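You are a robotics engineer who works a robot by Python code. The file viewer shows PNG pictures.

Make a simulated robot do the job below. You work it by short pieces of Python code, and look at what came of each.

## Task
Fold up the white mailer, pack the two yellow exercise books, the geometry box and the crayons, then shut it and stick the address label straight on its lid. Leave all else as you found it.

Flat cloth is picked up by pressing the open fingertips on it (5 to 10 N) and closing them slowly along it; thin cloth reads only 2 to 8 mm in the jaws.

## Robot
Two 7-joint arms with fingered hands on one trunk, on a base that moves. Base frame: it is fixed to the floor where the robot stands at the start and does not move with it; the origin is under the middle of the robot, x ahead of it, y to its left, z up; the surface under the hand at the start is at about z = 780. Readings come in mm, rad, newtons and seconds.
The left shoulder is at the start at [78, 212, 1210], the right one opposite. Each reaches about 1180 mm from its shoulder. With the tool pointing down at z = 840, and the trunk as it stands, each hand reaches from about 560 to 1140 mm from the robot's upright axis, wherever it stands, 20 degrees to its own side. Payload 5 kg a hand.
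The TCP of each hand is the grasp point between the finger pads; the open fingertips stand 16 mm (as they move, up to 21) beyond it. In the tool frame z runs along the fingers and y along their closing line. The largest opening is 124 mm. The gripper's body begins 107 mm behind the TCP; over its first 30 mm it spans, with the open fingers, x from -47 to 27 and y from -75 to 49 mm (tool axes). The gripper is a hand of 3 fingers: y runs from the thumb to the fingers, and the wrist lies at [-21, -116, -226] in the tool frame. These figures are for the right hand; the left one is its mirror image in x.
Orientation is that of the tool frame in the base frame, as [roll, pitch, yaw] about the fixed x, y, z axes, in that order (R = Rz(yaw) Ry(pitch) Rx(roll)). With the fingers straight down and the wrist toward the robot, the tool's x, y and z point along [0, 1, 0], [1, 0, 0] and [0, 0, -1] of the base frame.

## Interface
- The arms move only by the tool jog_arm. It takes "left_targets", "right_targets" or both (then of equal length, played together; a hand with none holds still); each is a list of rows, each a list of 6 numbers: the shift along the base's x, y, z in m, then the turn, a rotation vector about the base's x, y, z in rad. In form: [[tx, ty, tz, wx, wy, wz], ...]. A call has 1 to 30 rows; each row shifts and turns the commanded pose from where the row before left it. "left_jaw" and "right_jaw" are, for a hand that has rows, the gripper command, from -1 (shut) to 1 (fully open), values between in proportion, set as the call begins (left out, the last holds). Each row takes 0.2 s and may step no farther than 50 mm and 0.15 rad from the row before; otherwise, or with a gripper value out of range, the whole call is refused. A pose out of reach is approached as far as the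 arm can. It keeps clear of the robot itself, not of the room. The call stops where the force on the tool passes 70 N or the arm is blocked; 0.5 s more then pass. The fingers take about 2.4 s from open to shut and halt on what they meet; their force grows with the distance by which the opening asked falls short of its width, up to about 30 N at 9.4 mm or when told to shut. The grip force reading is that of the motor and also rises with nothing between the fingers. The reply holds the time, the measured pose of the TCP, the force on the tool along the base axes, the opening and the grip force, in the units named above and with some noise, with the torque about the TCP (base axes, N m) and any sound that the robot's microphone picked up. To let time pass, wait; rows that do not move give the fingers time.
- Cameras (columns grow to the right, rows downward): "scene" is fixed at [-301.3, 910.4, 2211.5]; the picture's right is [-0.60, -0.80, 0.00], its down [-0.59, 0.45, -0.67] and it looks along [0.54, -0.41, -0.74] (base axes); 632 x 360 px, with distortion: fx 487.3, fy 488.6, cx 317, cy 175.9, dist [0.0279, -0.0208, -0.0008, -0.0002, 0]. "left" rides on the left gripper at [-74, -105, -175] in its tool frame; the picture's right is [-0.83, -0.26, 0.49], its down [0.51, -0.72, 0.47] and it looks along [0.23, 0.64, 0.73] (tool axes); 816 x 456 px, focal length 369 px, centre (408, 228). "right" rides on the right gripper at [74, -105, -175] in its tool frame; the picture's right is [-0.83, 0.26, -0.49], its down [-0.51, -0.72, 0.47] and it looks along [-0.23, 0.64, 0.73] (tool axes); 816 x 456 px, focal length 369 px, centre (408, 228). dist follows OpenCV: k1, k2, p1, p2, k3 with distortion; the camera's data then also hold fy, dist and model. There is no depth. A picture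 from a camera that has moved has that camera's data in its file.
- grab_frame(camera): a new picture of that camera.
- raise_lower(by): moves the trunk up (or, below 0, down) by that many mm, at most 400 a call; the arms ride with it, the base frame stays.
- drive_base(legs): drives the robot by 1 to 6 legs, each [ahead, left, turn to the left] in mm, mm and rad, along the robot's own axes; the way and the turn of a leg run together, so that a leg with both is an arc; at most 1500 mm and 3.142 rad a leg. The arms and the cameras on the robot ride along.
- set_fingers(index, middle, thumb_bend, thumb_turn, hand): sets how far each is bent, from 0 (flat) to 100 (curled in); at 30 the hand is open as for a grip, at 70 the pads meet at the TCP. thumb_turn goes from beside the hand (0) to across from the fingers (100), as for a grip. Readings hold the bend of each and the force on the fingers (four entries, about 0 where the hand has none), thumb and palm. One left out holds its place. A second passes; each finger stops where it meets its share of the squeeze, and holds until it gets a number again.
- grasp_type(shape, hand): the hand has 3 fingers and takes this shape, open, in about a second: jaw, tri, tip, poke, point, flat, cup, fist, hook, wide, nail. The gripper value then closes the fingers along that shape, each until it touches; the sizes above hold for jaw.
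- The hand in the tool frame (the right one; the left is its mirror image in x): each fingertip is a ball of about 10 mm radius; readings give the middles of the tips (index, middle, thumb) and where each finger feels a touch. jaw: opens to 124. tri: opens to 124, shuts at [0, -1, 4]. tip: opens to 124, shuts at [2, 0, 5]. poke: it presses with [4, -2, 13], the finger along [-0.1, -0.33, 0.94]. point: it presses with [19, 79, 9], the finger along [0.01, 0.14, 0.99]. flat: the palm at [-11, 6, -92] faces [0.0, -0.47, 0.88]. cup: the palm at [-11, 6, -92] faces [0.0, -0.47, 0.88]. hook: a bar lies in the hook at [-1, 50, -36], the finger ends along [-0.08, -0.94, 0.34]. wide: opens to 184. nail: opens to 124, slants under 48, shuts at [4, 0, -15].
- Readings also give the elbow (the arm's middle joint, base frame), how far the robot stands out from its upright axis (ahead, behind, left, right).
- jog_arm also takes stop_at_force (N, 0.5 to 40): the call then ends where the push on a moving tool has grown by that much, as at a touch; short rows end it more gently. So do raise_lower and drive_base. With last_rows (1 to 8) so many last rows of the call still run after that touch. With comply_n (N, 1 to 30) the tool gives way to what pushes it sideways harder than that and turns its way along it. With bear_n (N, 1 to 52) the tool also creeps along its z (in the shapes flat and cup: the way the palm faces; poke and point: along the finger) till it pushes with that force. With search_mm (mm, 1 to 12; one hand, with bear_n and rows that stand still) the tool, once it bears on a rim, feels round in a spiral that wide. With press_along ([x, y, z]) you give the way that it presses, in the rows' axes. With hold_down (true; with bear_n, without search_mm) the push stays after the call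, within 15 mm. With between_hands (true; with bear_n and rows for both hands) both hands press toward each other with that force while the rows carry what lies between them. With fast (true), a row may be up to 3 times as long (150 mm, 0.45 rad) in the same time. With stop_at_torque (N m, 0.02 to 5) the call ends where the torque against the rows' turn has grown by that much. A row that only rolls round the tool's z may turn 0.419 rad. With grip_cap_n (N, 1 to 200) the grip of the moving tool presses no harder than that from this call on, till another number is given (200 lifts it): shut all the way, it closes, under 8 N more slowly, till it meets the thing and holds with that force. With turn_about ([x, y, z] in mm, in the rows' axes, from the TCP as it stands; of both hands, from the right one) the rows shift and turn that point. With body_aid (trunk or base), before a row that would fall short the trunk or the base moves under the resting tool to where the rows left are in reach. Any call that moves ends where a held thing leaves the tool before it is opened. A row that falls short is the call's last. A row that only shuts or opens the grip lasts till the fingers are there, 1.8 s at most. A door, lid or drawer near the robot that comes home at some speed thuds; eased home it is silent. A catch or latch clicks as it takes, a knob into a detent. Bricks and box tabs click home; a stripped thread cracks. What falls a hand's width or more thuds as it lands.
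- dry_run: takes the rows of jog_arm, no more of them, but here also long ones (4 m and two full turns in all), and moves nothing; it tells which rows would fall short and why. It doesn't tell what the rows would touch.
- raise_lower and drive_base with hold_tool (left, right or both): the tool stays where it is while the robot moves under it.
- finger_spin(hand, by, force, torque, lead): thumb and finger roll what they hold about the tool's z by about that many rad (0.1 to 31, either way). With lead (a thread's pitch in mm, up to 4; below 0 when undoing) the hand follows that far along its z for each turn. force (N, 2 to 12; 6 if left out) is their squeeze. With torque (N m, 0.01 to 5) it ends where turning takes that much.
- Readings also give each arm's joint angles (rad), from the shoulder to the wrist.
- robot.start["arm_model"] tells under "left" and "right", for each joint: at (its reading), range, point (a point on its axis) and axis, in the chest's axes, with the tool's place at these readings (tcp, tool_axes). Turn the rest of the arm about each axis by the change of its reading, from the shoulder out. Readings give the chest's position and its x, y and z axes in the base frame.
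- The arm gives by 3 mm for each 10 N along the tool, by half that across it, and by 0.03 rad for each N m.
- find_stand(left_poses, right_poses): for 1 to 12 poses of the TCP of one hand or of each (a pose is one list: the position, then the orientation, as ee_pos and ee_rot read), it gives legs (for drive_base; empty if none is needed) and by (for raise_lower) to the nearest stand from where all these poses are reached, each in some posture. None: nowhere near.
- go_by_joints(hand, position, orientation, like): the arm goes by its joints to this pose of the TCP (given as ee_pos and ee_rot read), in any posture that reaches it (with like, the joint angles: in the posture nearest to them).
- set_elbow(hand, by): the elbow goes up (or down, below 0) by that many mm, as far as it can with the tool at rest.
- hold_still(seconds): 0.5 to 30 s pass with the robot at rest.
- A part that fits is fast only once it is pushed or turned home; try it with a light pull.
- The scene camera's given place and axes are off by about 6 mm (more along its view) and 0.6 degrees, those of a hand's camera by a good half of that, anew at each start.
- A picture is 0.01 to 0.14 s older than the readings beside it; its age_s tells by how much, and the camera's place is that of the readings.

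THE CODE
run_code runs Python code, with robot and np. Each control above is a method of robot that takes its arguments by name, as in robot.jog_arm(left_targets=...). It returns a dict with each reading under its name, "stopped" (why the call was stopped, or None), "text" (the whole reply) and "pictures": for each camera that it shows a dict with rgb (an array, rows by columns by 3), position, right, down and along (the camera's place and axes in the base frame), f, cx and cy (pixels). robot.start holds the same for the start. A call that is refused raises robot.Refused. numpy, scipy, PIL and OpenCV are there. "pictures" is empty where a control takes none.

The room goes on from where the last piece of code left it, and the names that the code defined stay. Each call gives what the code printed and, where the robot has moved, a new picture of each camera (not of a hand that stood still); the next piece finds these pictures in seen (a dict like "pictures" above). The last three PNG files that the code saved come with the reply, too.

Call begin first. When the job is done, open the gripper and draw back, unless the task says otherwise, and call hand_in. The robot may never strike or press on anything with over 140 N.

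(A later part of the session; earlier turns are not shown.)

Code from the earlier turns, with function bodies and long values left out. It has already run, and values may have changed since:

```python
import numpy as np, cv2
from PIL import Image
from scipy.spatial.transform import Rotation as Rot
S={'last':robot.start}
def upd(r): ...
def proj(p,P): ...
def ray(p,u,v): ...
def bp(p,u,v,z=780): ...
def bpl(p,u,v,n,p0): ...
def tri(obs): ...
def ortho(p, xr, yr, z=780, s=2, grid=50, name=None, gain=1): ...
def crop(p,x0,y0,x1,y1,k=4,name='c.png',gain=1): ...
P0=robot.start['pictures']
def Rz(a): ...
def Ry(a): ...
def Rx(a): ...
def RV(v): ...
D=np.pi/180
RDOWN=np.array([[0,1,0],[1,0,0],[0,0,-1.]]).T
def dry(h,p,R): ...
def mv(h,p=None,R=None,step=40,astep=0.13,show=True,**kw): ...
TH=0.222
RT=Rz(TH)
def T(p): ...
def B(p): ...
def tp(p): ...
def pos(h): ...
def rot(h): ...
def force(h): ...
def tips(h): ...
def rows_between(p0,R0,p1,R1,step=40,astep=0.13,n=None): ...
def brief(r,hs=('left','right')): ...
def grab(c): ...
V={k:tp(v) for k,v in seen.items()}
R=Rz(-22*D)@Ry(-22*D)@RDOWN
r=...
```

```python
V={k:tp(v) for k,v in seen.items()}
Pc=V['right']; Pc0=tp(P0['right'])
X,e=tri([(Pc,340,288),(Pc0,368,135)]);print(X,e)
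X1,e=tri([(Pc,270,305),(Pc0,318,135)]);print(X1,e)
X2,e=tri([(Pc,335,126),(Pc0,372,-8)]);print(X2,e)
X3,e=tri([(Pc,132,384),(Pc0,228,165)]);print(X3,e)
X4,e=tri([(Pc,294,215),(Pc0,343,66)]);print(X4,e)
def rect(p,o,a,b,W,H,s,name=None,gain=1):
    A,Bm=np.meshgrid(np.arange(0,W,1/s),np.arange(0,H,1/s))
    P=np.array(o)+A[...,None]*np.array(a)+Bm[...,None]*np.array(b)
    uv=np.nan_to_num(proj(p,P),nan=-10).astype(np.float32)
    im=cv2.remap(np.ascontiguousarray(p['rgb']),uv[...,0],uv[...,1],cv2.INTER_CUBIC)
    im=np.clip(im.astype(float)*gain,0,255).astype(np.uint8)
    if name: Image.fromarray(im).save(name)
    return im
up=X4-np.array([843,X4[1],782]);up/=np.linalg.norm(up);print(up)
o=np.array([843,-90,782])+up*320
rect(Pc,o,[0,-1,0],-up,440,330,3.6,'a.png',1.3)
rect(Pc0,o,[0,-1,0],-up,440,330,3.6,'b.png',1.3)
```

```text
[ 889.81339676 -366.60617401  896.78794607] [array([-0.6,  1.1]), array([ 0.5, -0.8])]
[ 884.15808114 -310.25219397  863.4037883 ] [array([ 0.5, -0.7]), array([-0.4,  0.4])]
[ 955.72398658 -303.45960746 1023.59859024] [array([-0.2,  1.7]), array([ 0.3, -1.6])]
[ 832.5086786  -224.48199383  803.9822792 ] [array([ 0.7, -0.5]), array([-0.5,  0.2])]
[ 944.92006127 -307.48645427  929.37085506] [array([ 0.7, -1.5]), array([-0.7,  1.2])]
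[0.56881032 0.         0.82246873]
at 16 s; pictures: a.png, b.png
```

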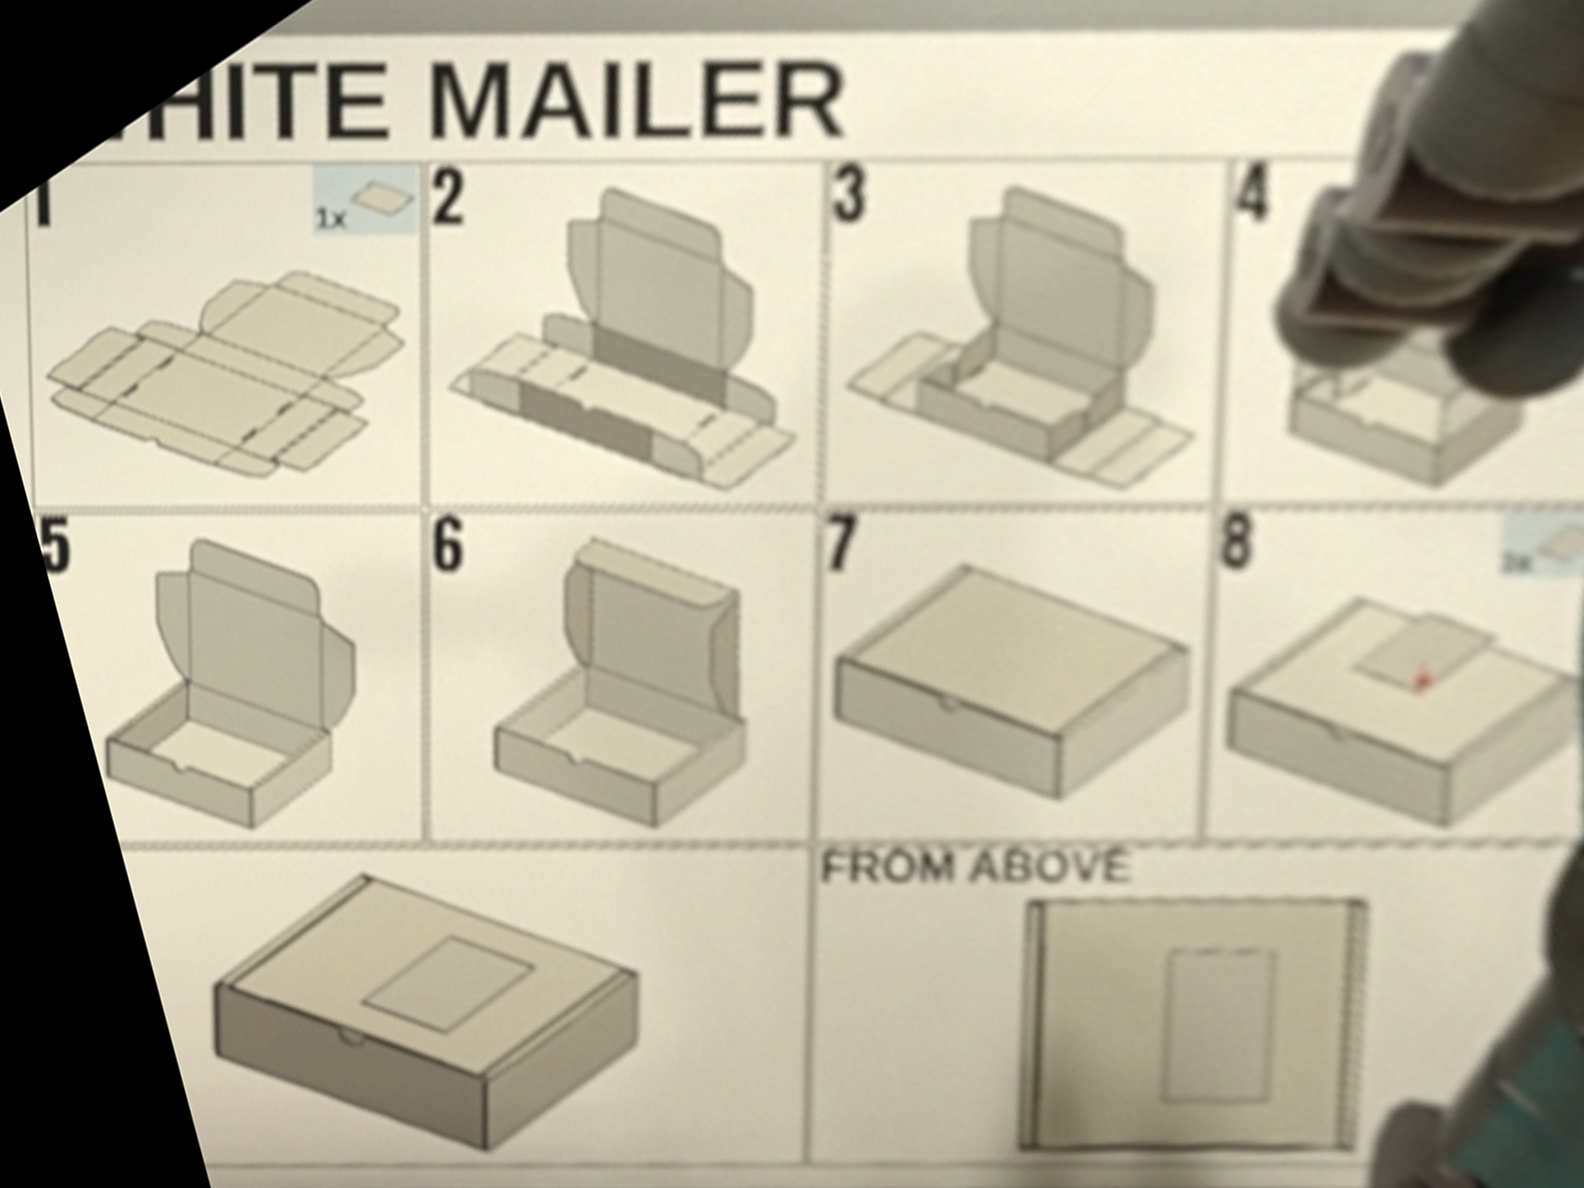

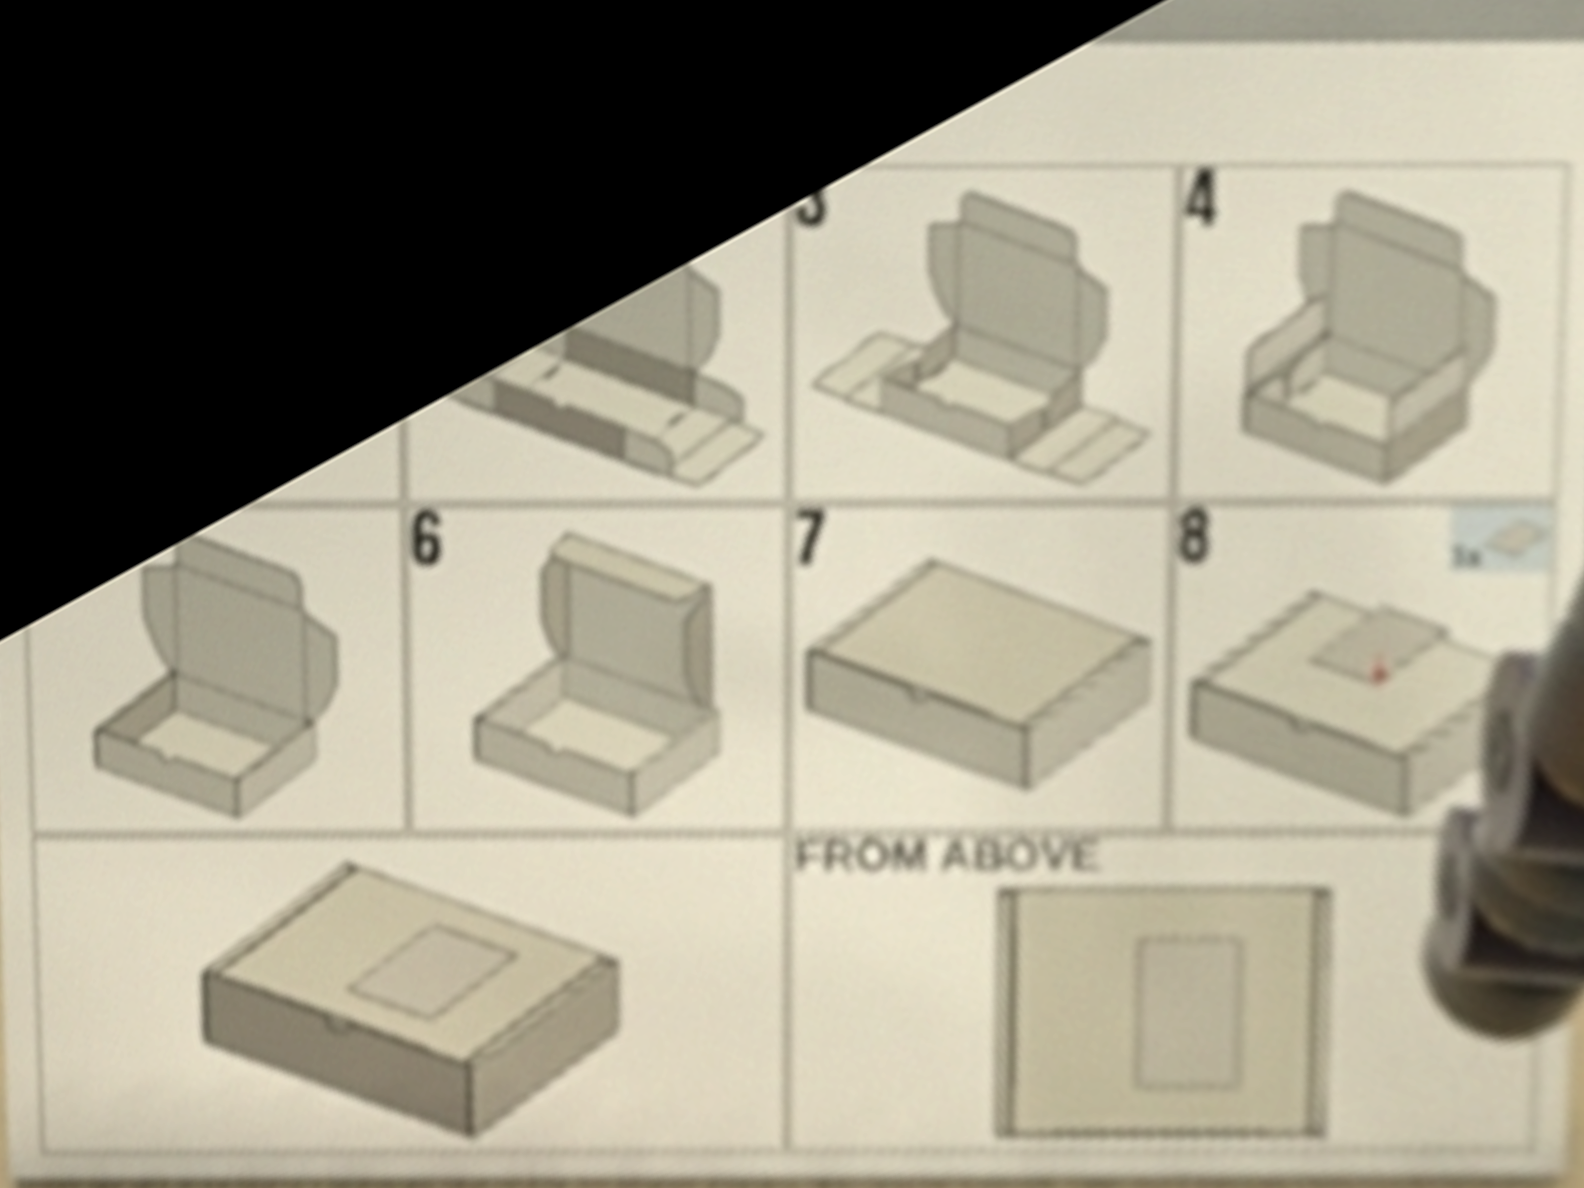

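```python
r=mv('right',[600,-330,1010],Rz(-20*D)@Ry(5*D)@RDOWN)
Pa=grab('right')
Image.fromarray(Pa['rgb']).resize((1632,912),Image.BICUBIC).save('a.png')
```

```text
t=19.3 stopped=None
 right: p=[ 602.9 -331.1 1013.1] rv=[  0.3   4.5 -20.1] F=[-1.5  0.   1. ] w=117.8 gf=0.0 ff=[0.0, 0.1, 0.1, 0.0, 0.0, 0.0] elb=[ 153. -430. 1002.]
at 20 s; pictures: scene, right, a.png
```

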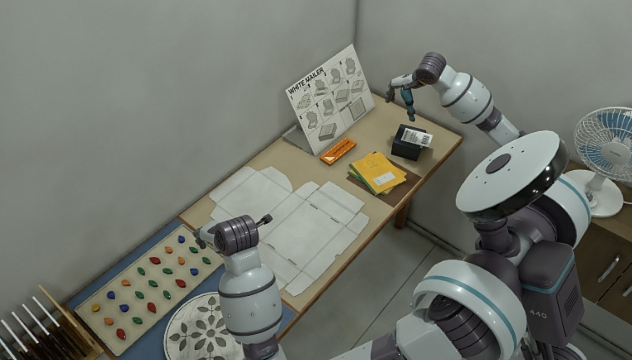

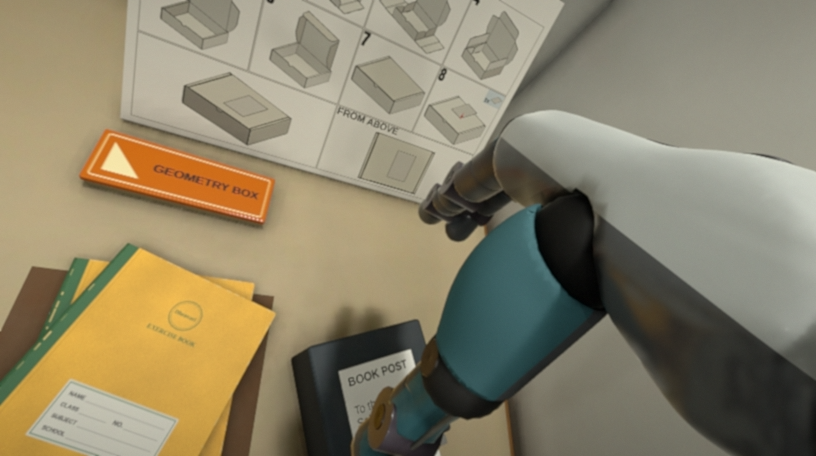

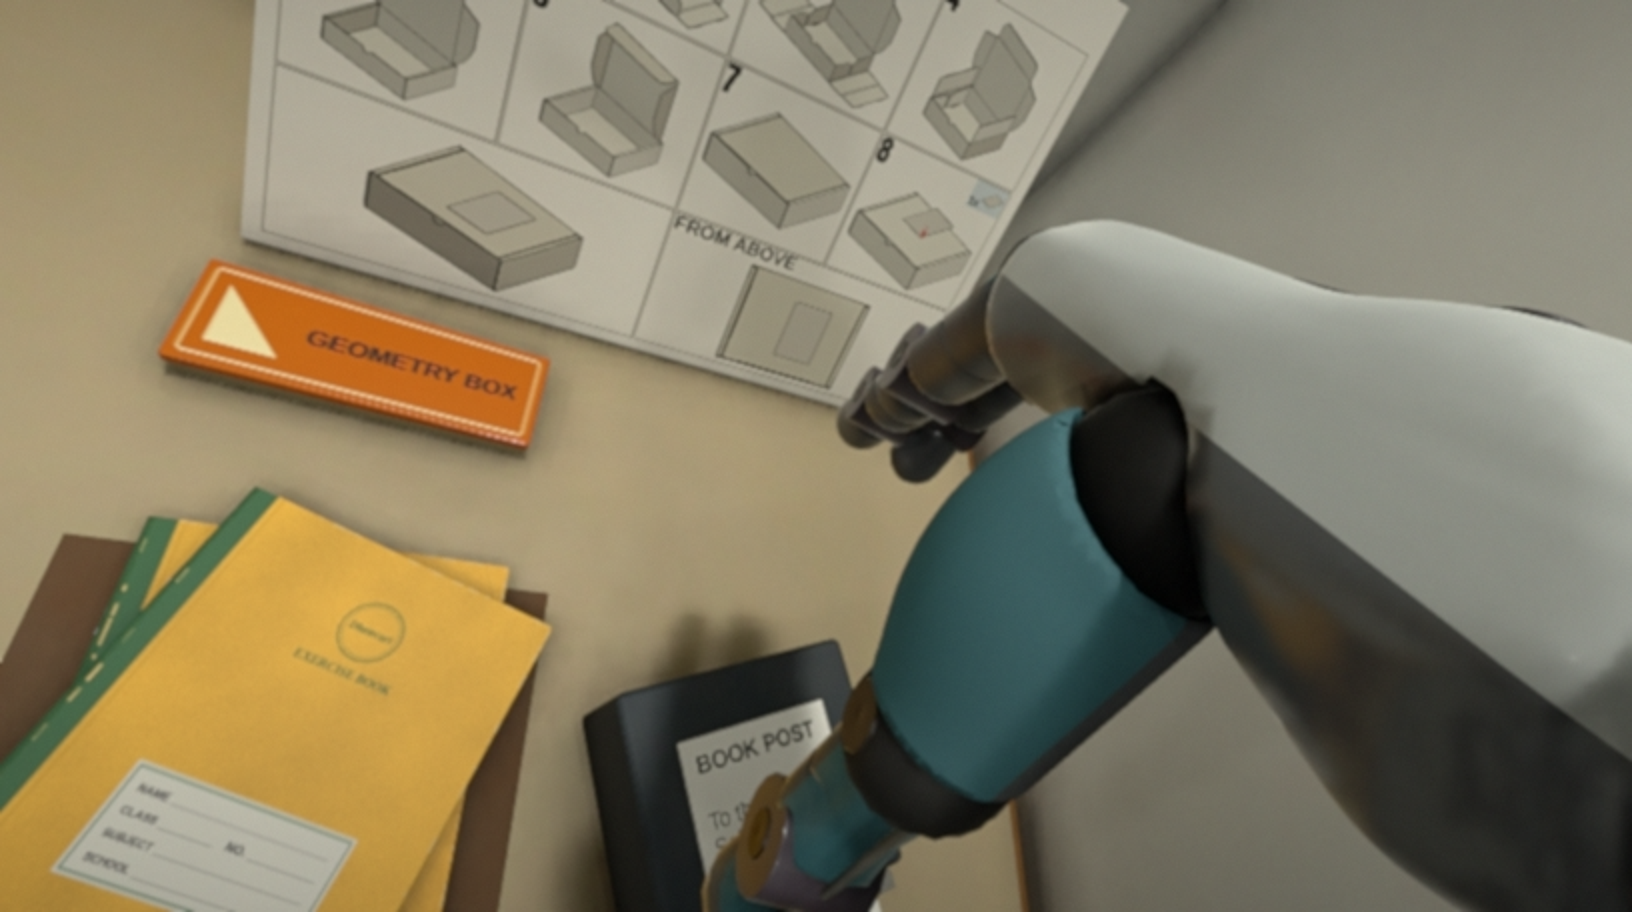

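```python
r=mv('right',[600,-250,1050],RDOWN)
R=Rz(-75*D)@Ry(-35*D)@RDOWN
dry('left',[600,300,880],R)
```

```text
t=23.3 stopped=None
 right: p=[ 600.4 -249.3 1050. ] rv=[ 0.1  0.3 -0.3] F=[ 0.4  0.2 -0.6] w=117.8 gf=0.0 ff=[0.1, 0.0, 0.0, 0.1, 0.0, 0.0] elb=[ 171. -417.  998.]
every row is in reach
left fingertips at the last pose, as now bent (base frame): [[539.0, 366.0, 916.0], [562.0, 377.0, 916.0], [492.0, 475.0, 836.0]]
at 24 s; pictures: scene, right
```

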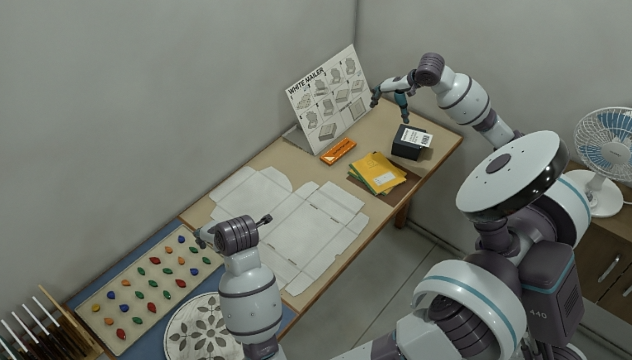

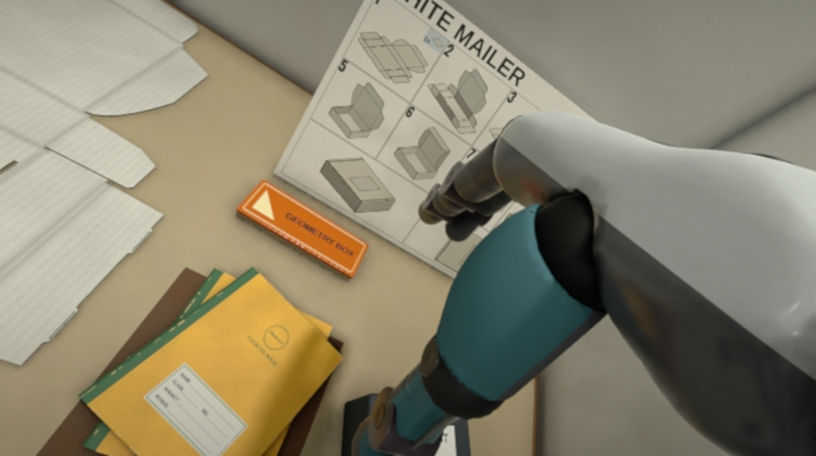

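```python
r=mv('left',[600,420,980],Rz(-40*D)@Ry(-18*D)@RDOWN)
r=mv('left',[610,260,880],Rz(-65*D)@Ry(-35*D)@RDOWN)
Pb=grab('left')
Image.fromarray(Pb['rgb']).resize((1632,912),Image.BICUBIC).save('a.png')
print(Pb['position'],Pb['along'])
```

```text
t=27.6 stopped=None
 left: p=[600.8 420.3 979. ] rv=[ -6.1 -17.2 -39.7] F=[ 0.4  0.  -0.3] w=123.9 gf=0.1 ff=[0.1, 0.1, 0.0, 0.0, 0.0, 0.0] elb=[166. 684. 874.]
t=29.4 stopped=None
 left: p=[608.3 258.1 879.7] rv=[-20.4 -31.1 -63. ] F=[0.2 0.1 0.2] w=124.0 gf=0.1 ff=[0.1, 0.0, 0.1, 0.0, 0.0, 0.1] elb=[152. 586. 804.]
[463.2768286  396.52639267 963.1       ] [ 0.60554072 -0.76264458 -0.2275    ]
at 30 s; pictures: scene, left, a.png
```

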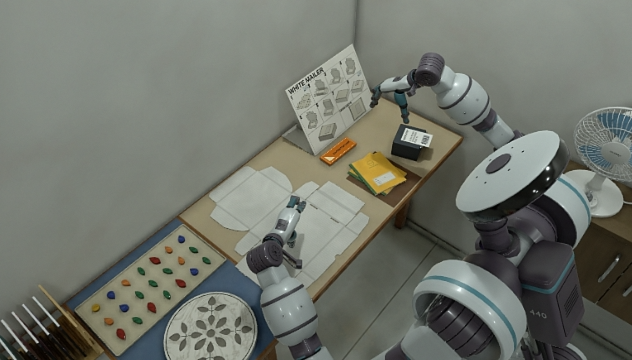

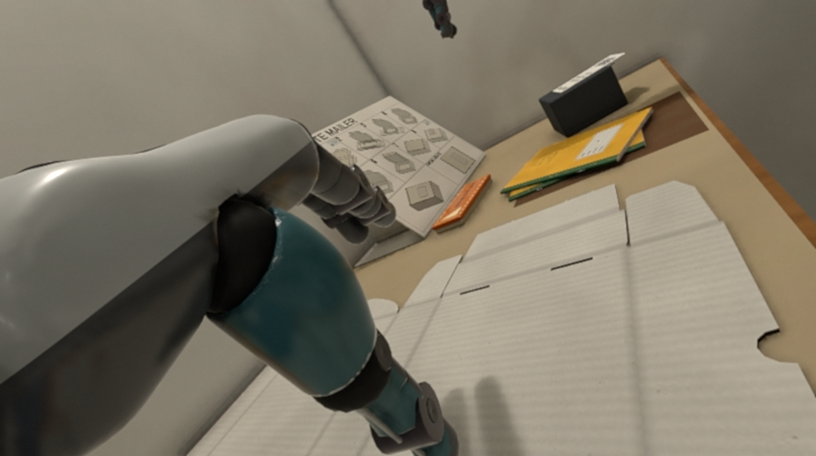

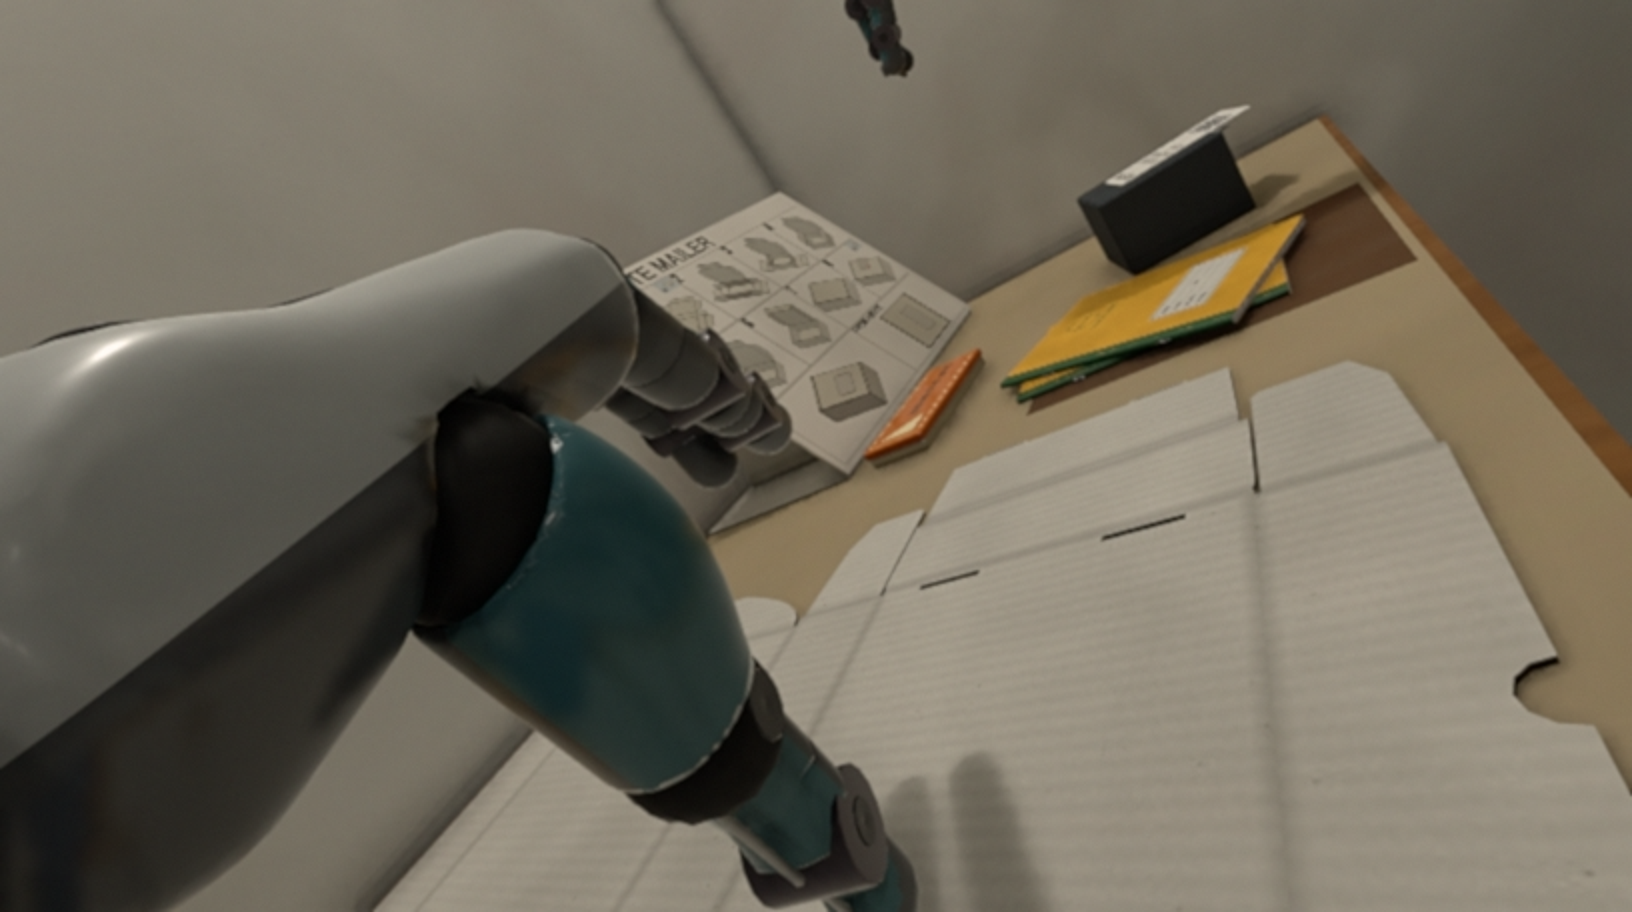

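```python
Pr=tp(seen['right']) if 'right' in seen else grab('right')
Pr=grab('right')
crop(Pb,480,30,720,230,6,'a.png',1.3)
crop(Pr,0,220,400,456,4,'b.png',1.2)
print(Pr['position'])
```

```text
[ 498.27915619 -176.44164052 1224.8       ]
at 32 s; pictures: a.png, b.png
```

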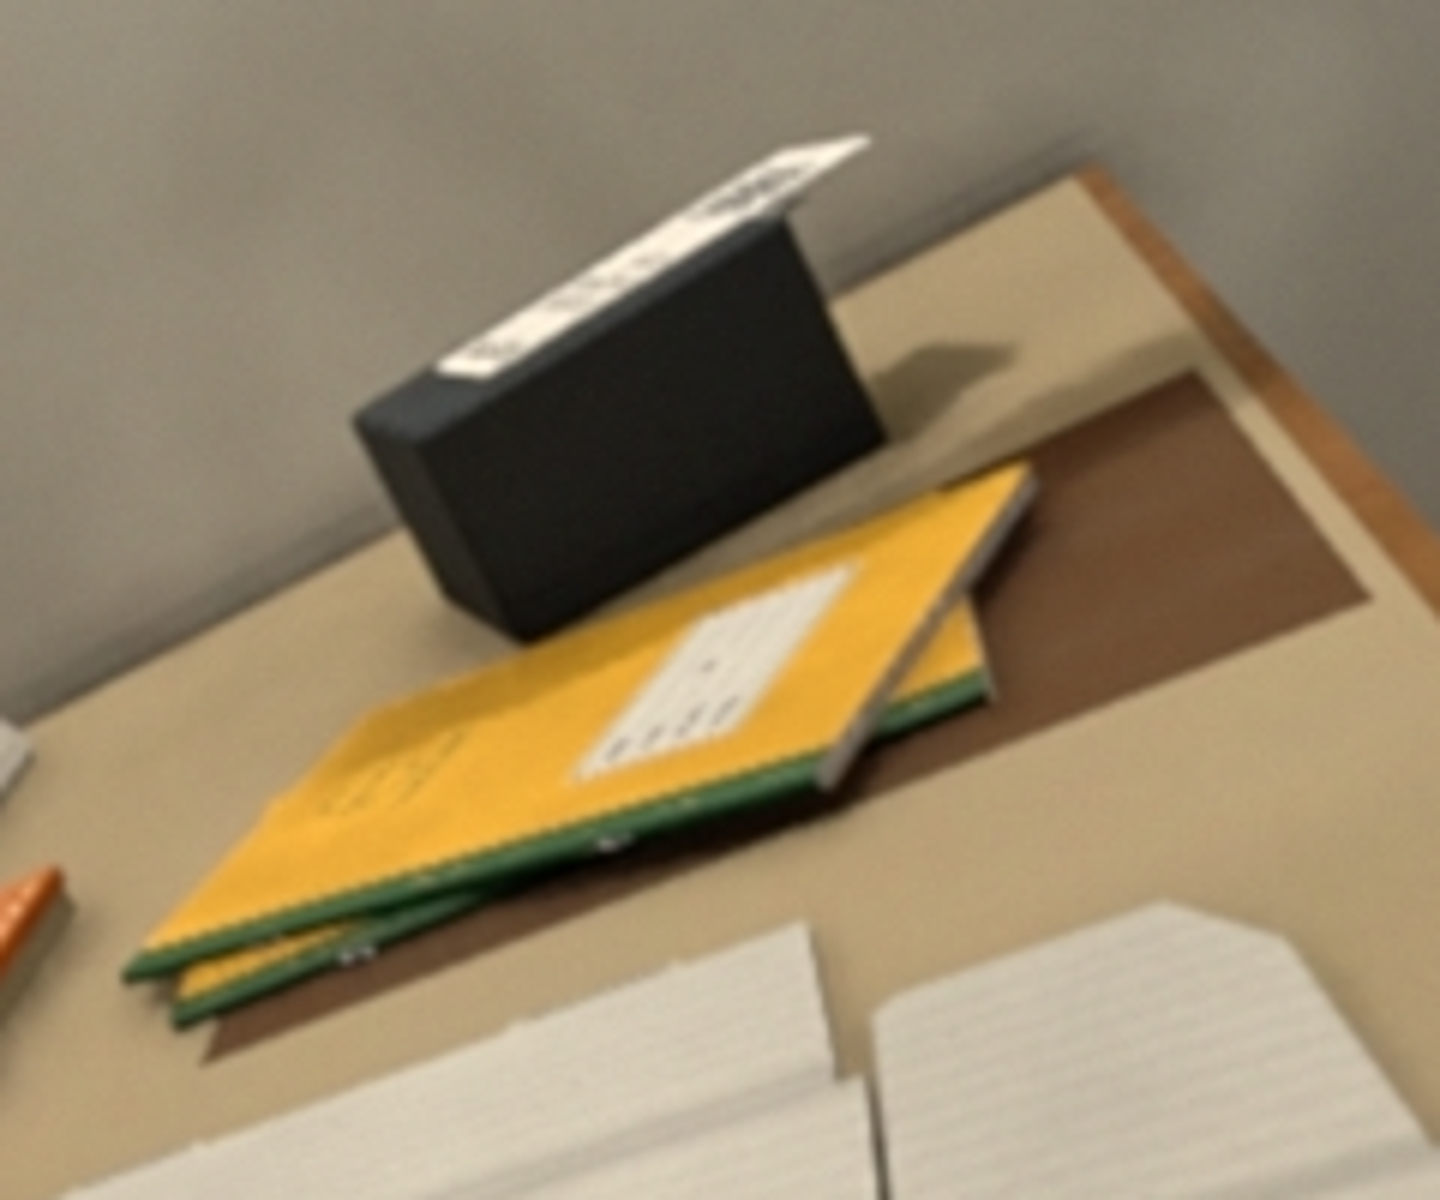

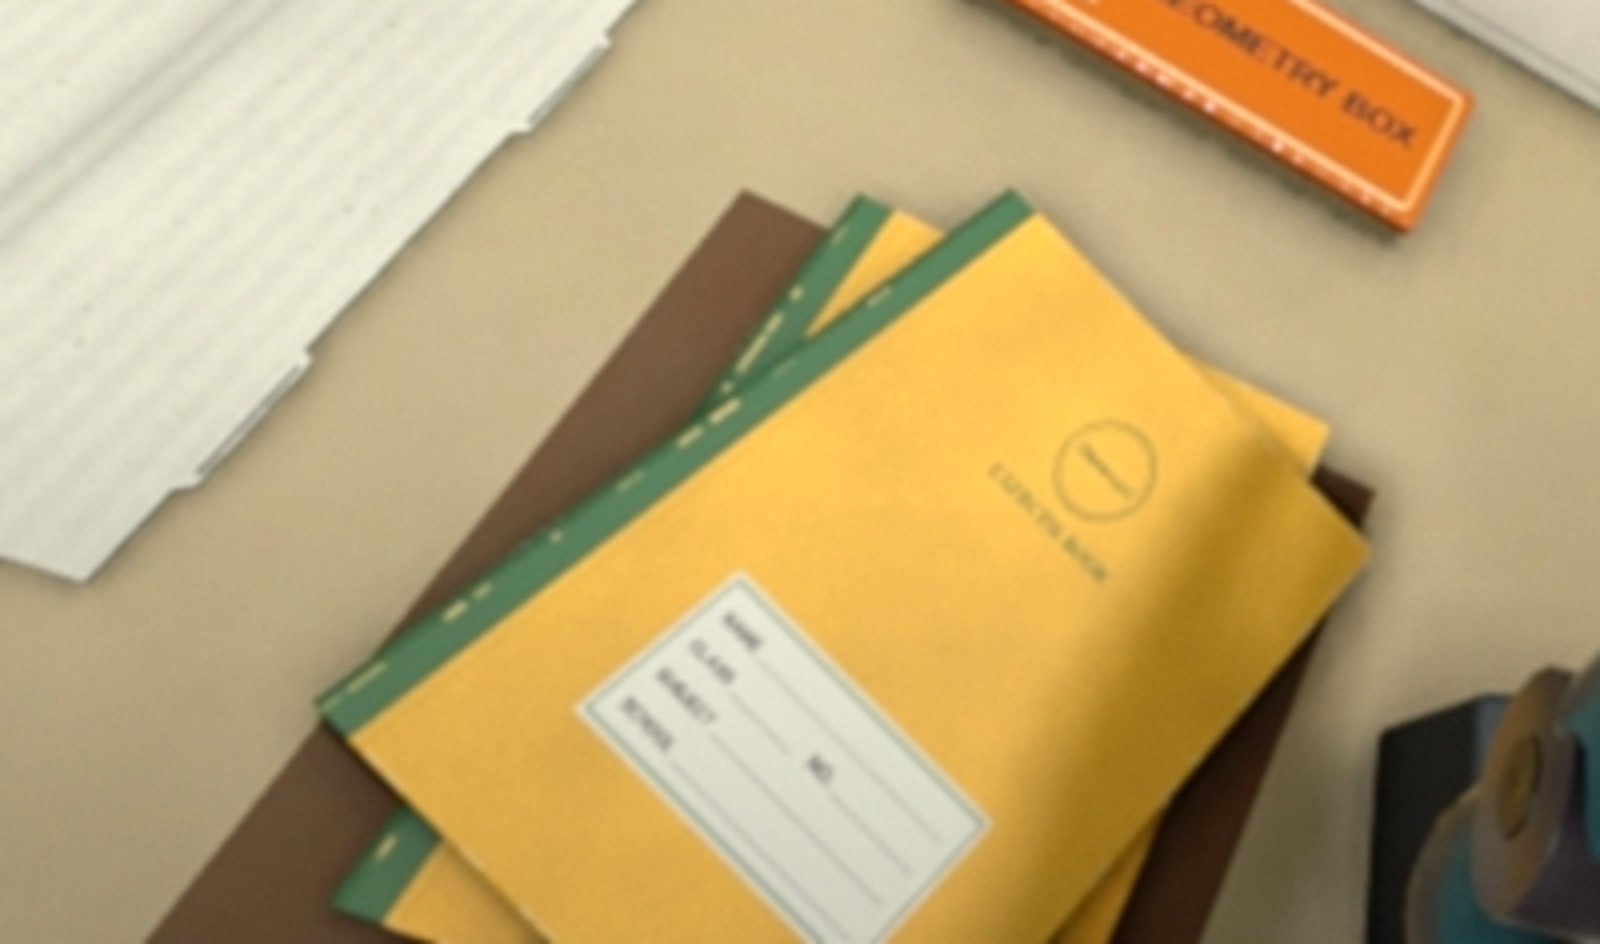

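```python
def A(u,v): return (Pb,480+u/6-.5,30+v/6-.5)
def Bq(u,v): return (Pr,u/4-.5,220+v/4-.5)
for nm,a,b in [('mat BL',(203,1063),(745,190)),('book2 BL top',(172,1003),(862,195)),('book1 BL top',(122,965),(1010,188)),('book1 FL top',(822,760),(315,705)),('book2 FL top',(985,675),(332,900)),('book1 BR',(365,720),(1372,550)),('book2 BR',(272,803),(1330,428)),('inner wall front corner',(803,920),(85,580)),('lab',(570,785),(575,710))]:
    X,e=tri([A(*a),Bq(*b)]);print(nm,X.round(1),e)
```

```text
mat BL [663.1 -86.7 783.5] [array([ 1.2, -0.1]), array([ 0.6, -1.5])]
book2 BL top [ 673.3 -113.4  791.6] [array([ 1.1, -0.1]), array([ 0.5, -1.4])]
book1 BL top [ 693.4 -145.9  795.9] [array([ 1.1, -0.1]), array([ 0.4, -1.4])]
book1 FL top [520.6 -87.6 794.9] [array([ 0.9, -0.3]), array([ 0.9, -1.3])]
book2 FL top [ 491.8 -113.   789.6] [array([ 0.7, -0.3]), array([ 0.8, -1.2])]
book1 BR [ 646.9 -289.1  792.4] [array([ 1.4, -0.3]), array([ 0.6, -2.2])]
book2 BR [ 675.7 -263.6  787.8] [array([ 1.2, -0.2]), array([ 0.5, -1.7])]
inner wall front corner [527.6 -34.6 785.7] [array([ 1.7, -0.5]), array([ 1.6, -2.1])]
lab [ 554.  -127.8  797.6] [array([14.7, -5.6]), array([ 10.9, -22.2])]
at 32 s; pictures: none, as the robot has not moved
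```

```python
r=mv('left',[820,150,900],Rz(-65*D)@Ry(-30*D)@RDOWN)
Pb2=grab('left')
Image.fromarray(Pb2['rgb']).resize((1632,912),Image.BICUBIC).save('a.png')
```

```text
t=36.5 stopped=None
 left: p=[822.3 150.3 899.8] rv=[-16.8 -26.8 -63.1] F=[-0.4 -0.2 -0.4] w=124.0 gf=0.0 ff=[0.0, 0.0, 0.0, 0.0, 0.1, 0.0] elb=[347. 479. 909.]
at 37 s; pictures: scene, left, a.png
```

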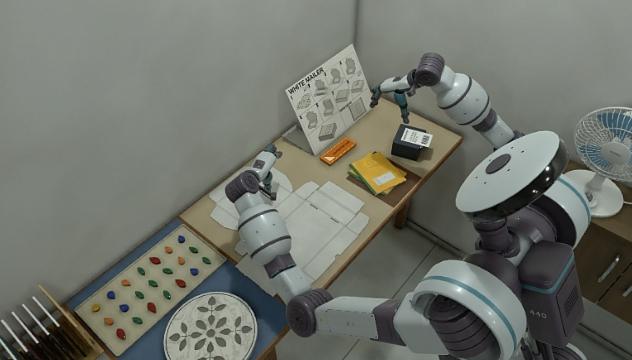

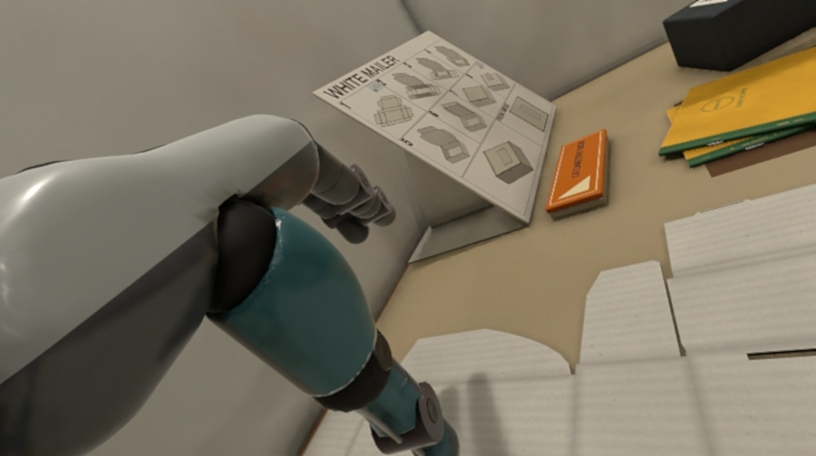

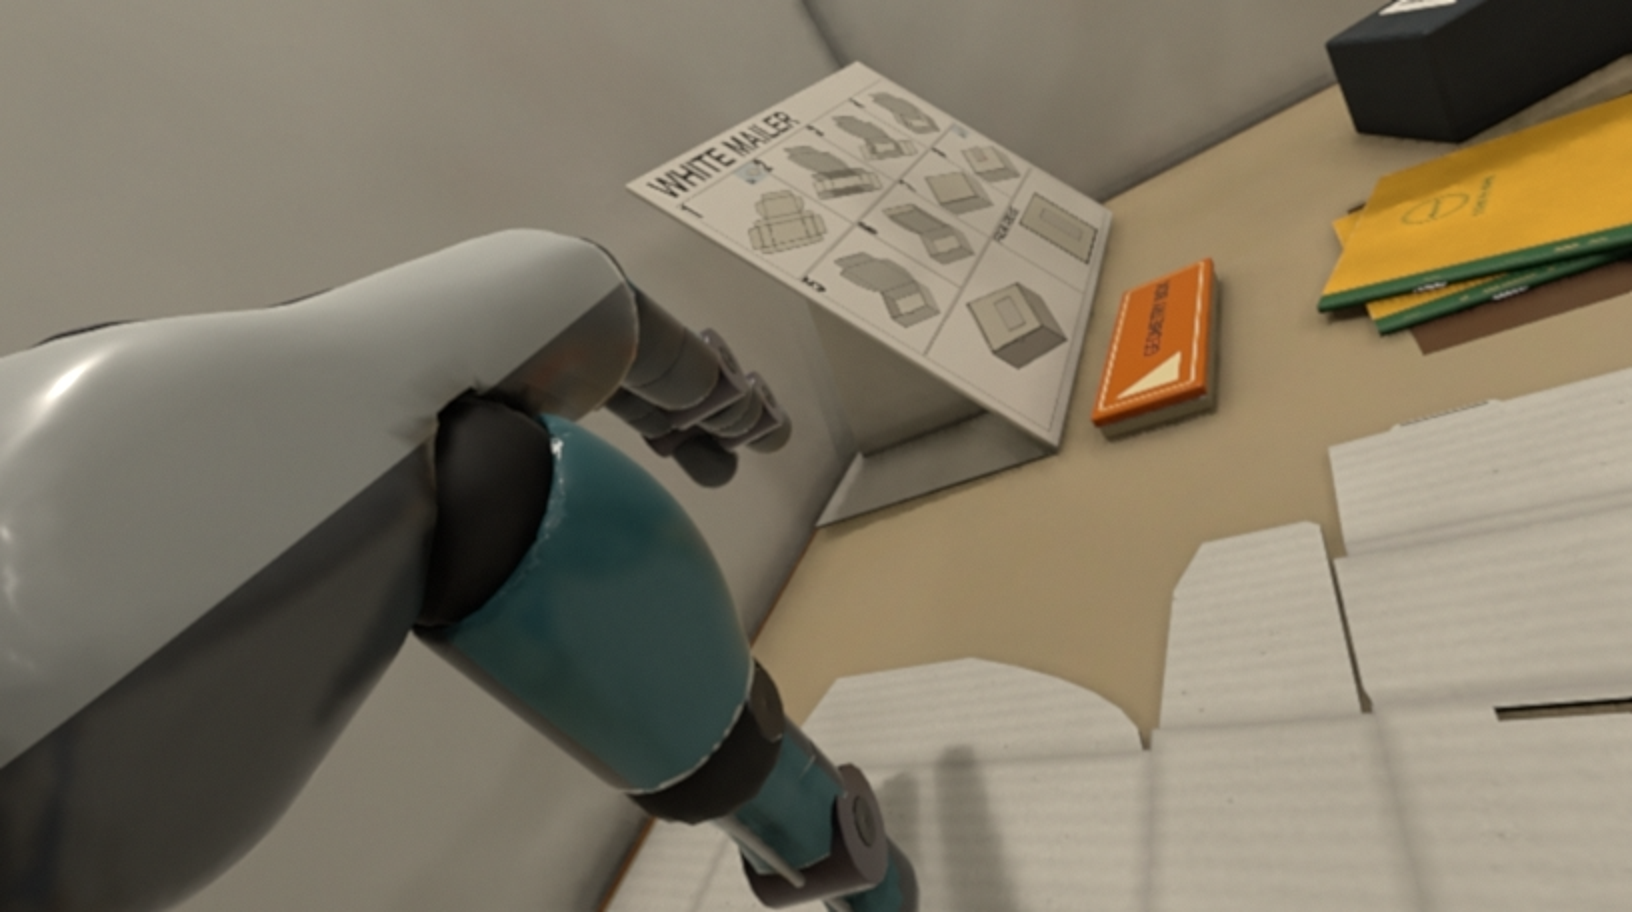

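```python
r=mv('left',[650,380,1000],Rz(-30*D)@Ry(-10*D)@RDOWN)
r=mv('right',[520,-420,1030],Rz(-40*D)@Ry(5*D)@RDOWN,step=25)
Pa2=grab('right')
Image.fromarray(Pa2['rgb']).resize((1632,912),Image.BICUBIC).save('a.png')
```

```text
t=42.1 stopped=None
 left: p=[ 647.2  383.5 1000.8] rv=[ -2.5  -9.8 -29.9] F=[-0.   0.3  0.2] w=124.0 gf=0.1 ff=[0.0, 0.1, 0.1, 0.0, 0.1, 0.1] elb=[245. 676. 918.]
t=45.4 stopped=stopped in row 8 (right hand): the arm was blocked (forearm on something outside); the commanded pose is now the measured one
 right: p=[ 526.7 -403.1 1030. ] rv=[  2.3   4.1 -36.3] F=[ 0.7 -1.   0.4] w=117.8 gf=0.1 ff=[0.1, 0.0, 0.0, 0.1, 0.0, 0.0] elb=[  75. -464. 1022.]
  ! the right forearm leant on something, up to 35 N
at 46 s; pictures: scene, right, left, a.png
```

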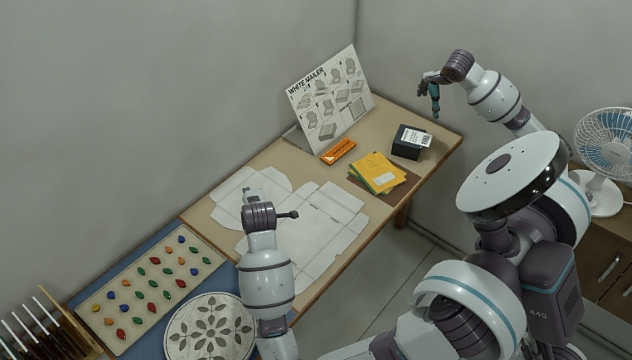

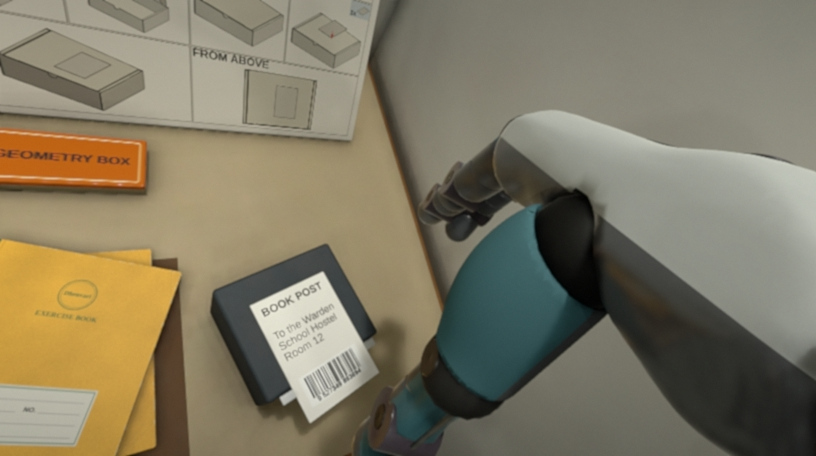

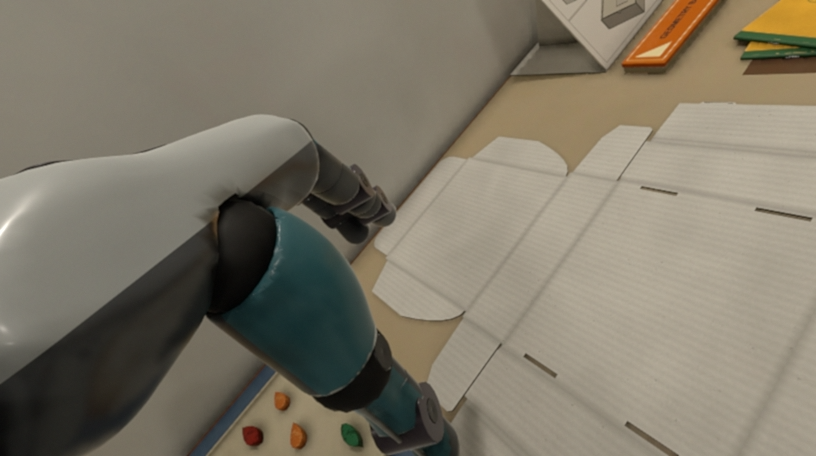

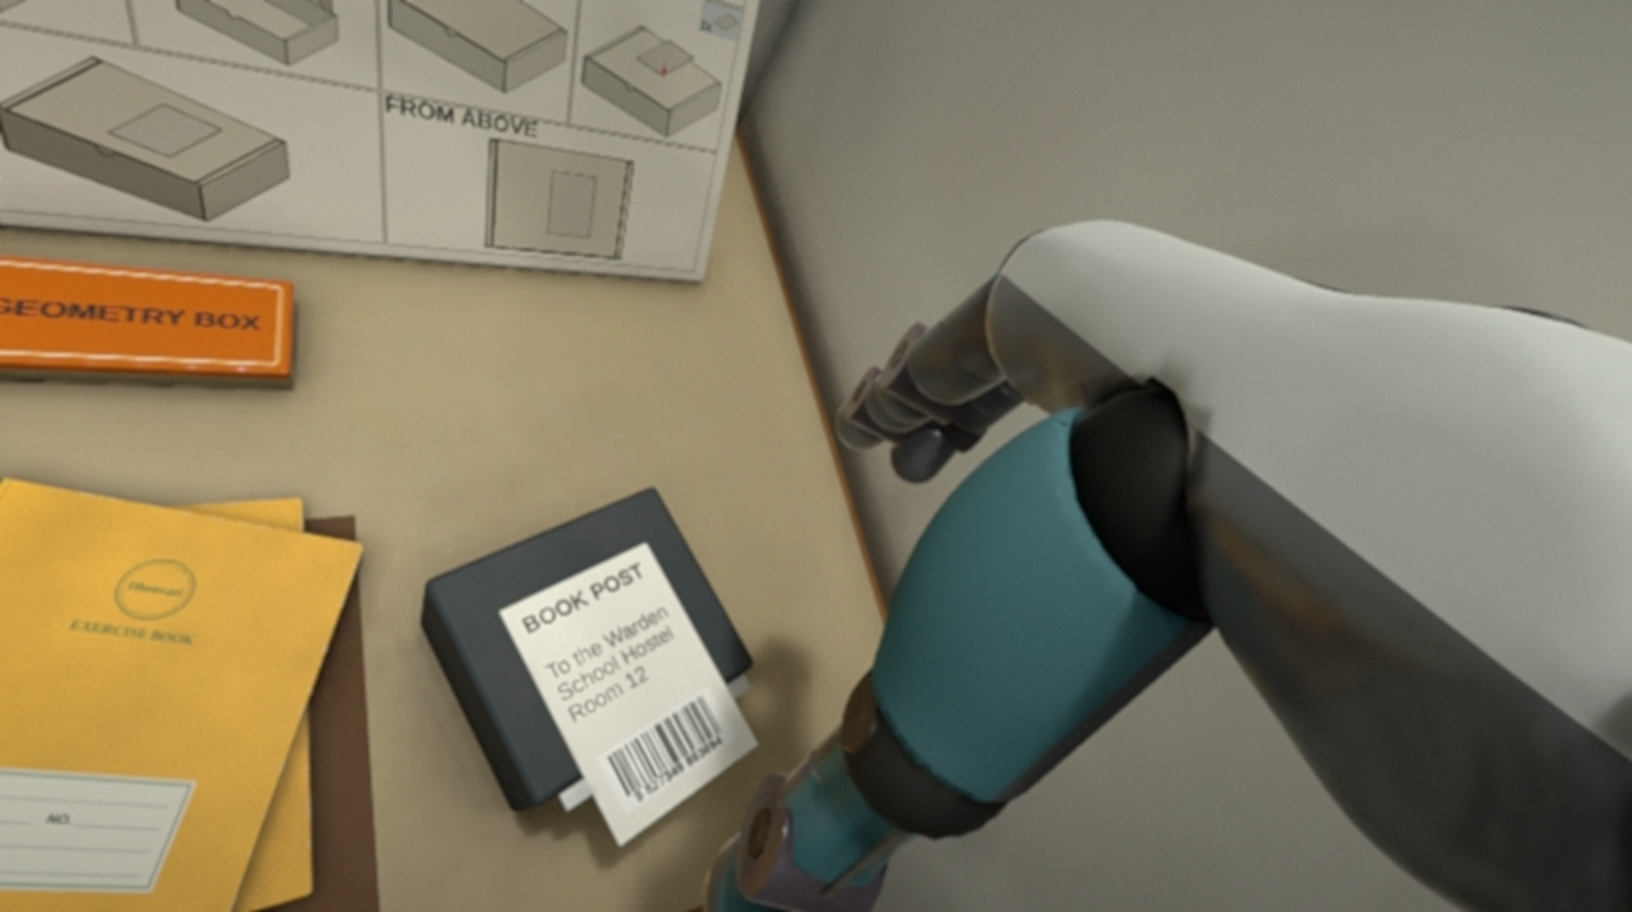

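```python
print(r['text'])
s_hit=seen['scene']
r=mv('right',[600,-250,1050],RDOWN,step=25)
s1=robot.grab_frame(camera='scene')['pictures']['scene']
ims=[cv2.resize(p['rgb'][70:260,480:632],None,fx=3.5,fy=3.5,interpolation=cv2.INTER_CUBIC) for p in (P0['scene'],s_hit,s1)]
Image.fromarray(np.hstack(ims)).save('a.png')
sc=tp(s1)
for z in (700,780,850): print(z,bp(sc,594,195,z).round())
for z in (950,1050,1150): print(z,bp(sc,575,135,z).round(),bp(sc,613,152,z).round())
```

```text
time: 45.4
left_ee_pos: [547.4, 516.5, 1000.5]
left_ee_rot: [2.967, -0.002, 1.269]
left_contact_force: [-0.2, -0.5, 0.2]
left_ft_torque: [0.03, 0.02, 0.0]
left_grip_width: 124.0
left_grasp_force: 0.1
left_shape: jaw
left_bend: [30.0, 30.0, 30.0, 97.0]
left_finger forces: [0.0, 0.1, 0.0, 0.1, 0.0, 0.0]
left_fingertips: [[-8.8, 71.2, 3.9], [16.6, 73.1, 4.8], [0.3, -71.4, 1.9]]
left_joint angles: [1.162, 0.648, -0.304, 2.023, 0.906, -1.491, 0.129]
left_elbow: [90.2, 713.0, 917.8]
right_ee_pos: [602.5, -277.2, 1030.0]
right_ee_rot: [-3.063, -0.016, 1.158]
right_contact_force: [0.9, -0.8, 0.4]
right_ft_torque: [0.0, 0.04, 0.01]
right_grip_width: 117.8
right_grasp_force: 0.1
right_shape: jaw
right_bend: [30.0, 30.0, 34.0, 97.0]
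right_finger forces: [0.1, 0.0, 0.0, 0.1, 0.0, 0.0]
right_fingertips: [[7.1, 71.3, 4.1], [-15.6, 72.4, 4.8], [0.9, -72.9, 2.2]]
right_joint angles: [0.798, 1.112, 0.183, 1.984, 0.834, -1.801, 0.799]
right_elbow: [175.0, -435.7, 1022.0]
right joints allow a turn about the tool's z of: [0.698, -2.443]
the right forearm leant on something, up to 35 N
trunk travel left (down, up): [-405.0, 159.0]
robot x, y, heading: [-136.1, 156.6, 0.22]
stands out: [834.0, 269.0, 585.0, 732.0]
chest position: [-73.6, 169.7, 1220.1]
chest axes: [[0.8495, 0.1929, -0.4911], [-0.2214, 0.9752, 0.0], [0.479, 0.1087, 0.8711]]
stops so far: 2
stopped in row 8 (right hand): the arm was blocked (forearm on something outside); the commanded pose is now the measured one
t=50.2 stopped=None
 right: p=[ 600.3 -250.2 1050.5] rv=[ 0.1 -0.  -0.1] F=[ 0.5 -0.7 -0.2] w=117.8 gf=0.1 ff=[0.0, 0.0, 0.0, 0.1, 0.1, 0.0] elb=[ 158. -435. 1020.]
700 [-124. -739.  700.]
780 [-122. -649.  780.]
850 [-121. -571.  850.]
950 [  40. -711.  950.] [ -99. -709.  950.]
1050 [  29. -579. 1050.] [ -98. -577. 1050.]
1150 [  19. -447. 1150.] [ -98. -445. 1150.]
at 51 s; pictures: scene, right, a.png
```

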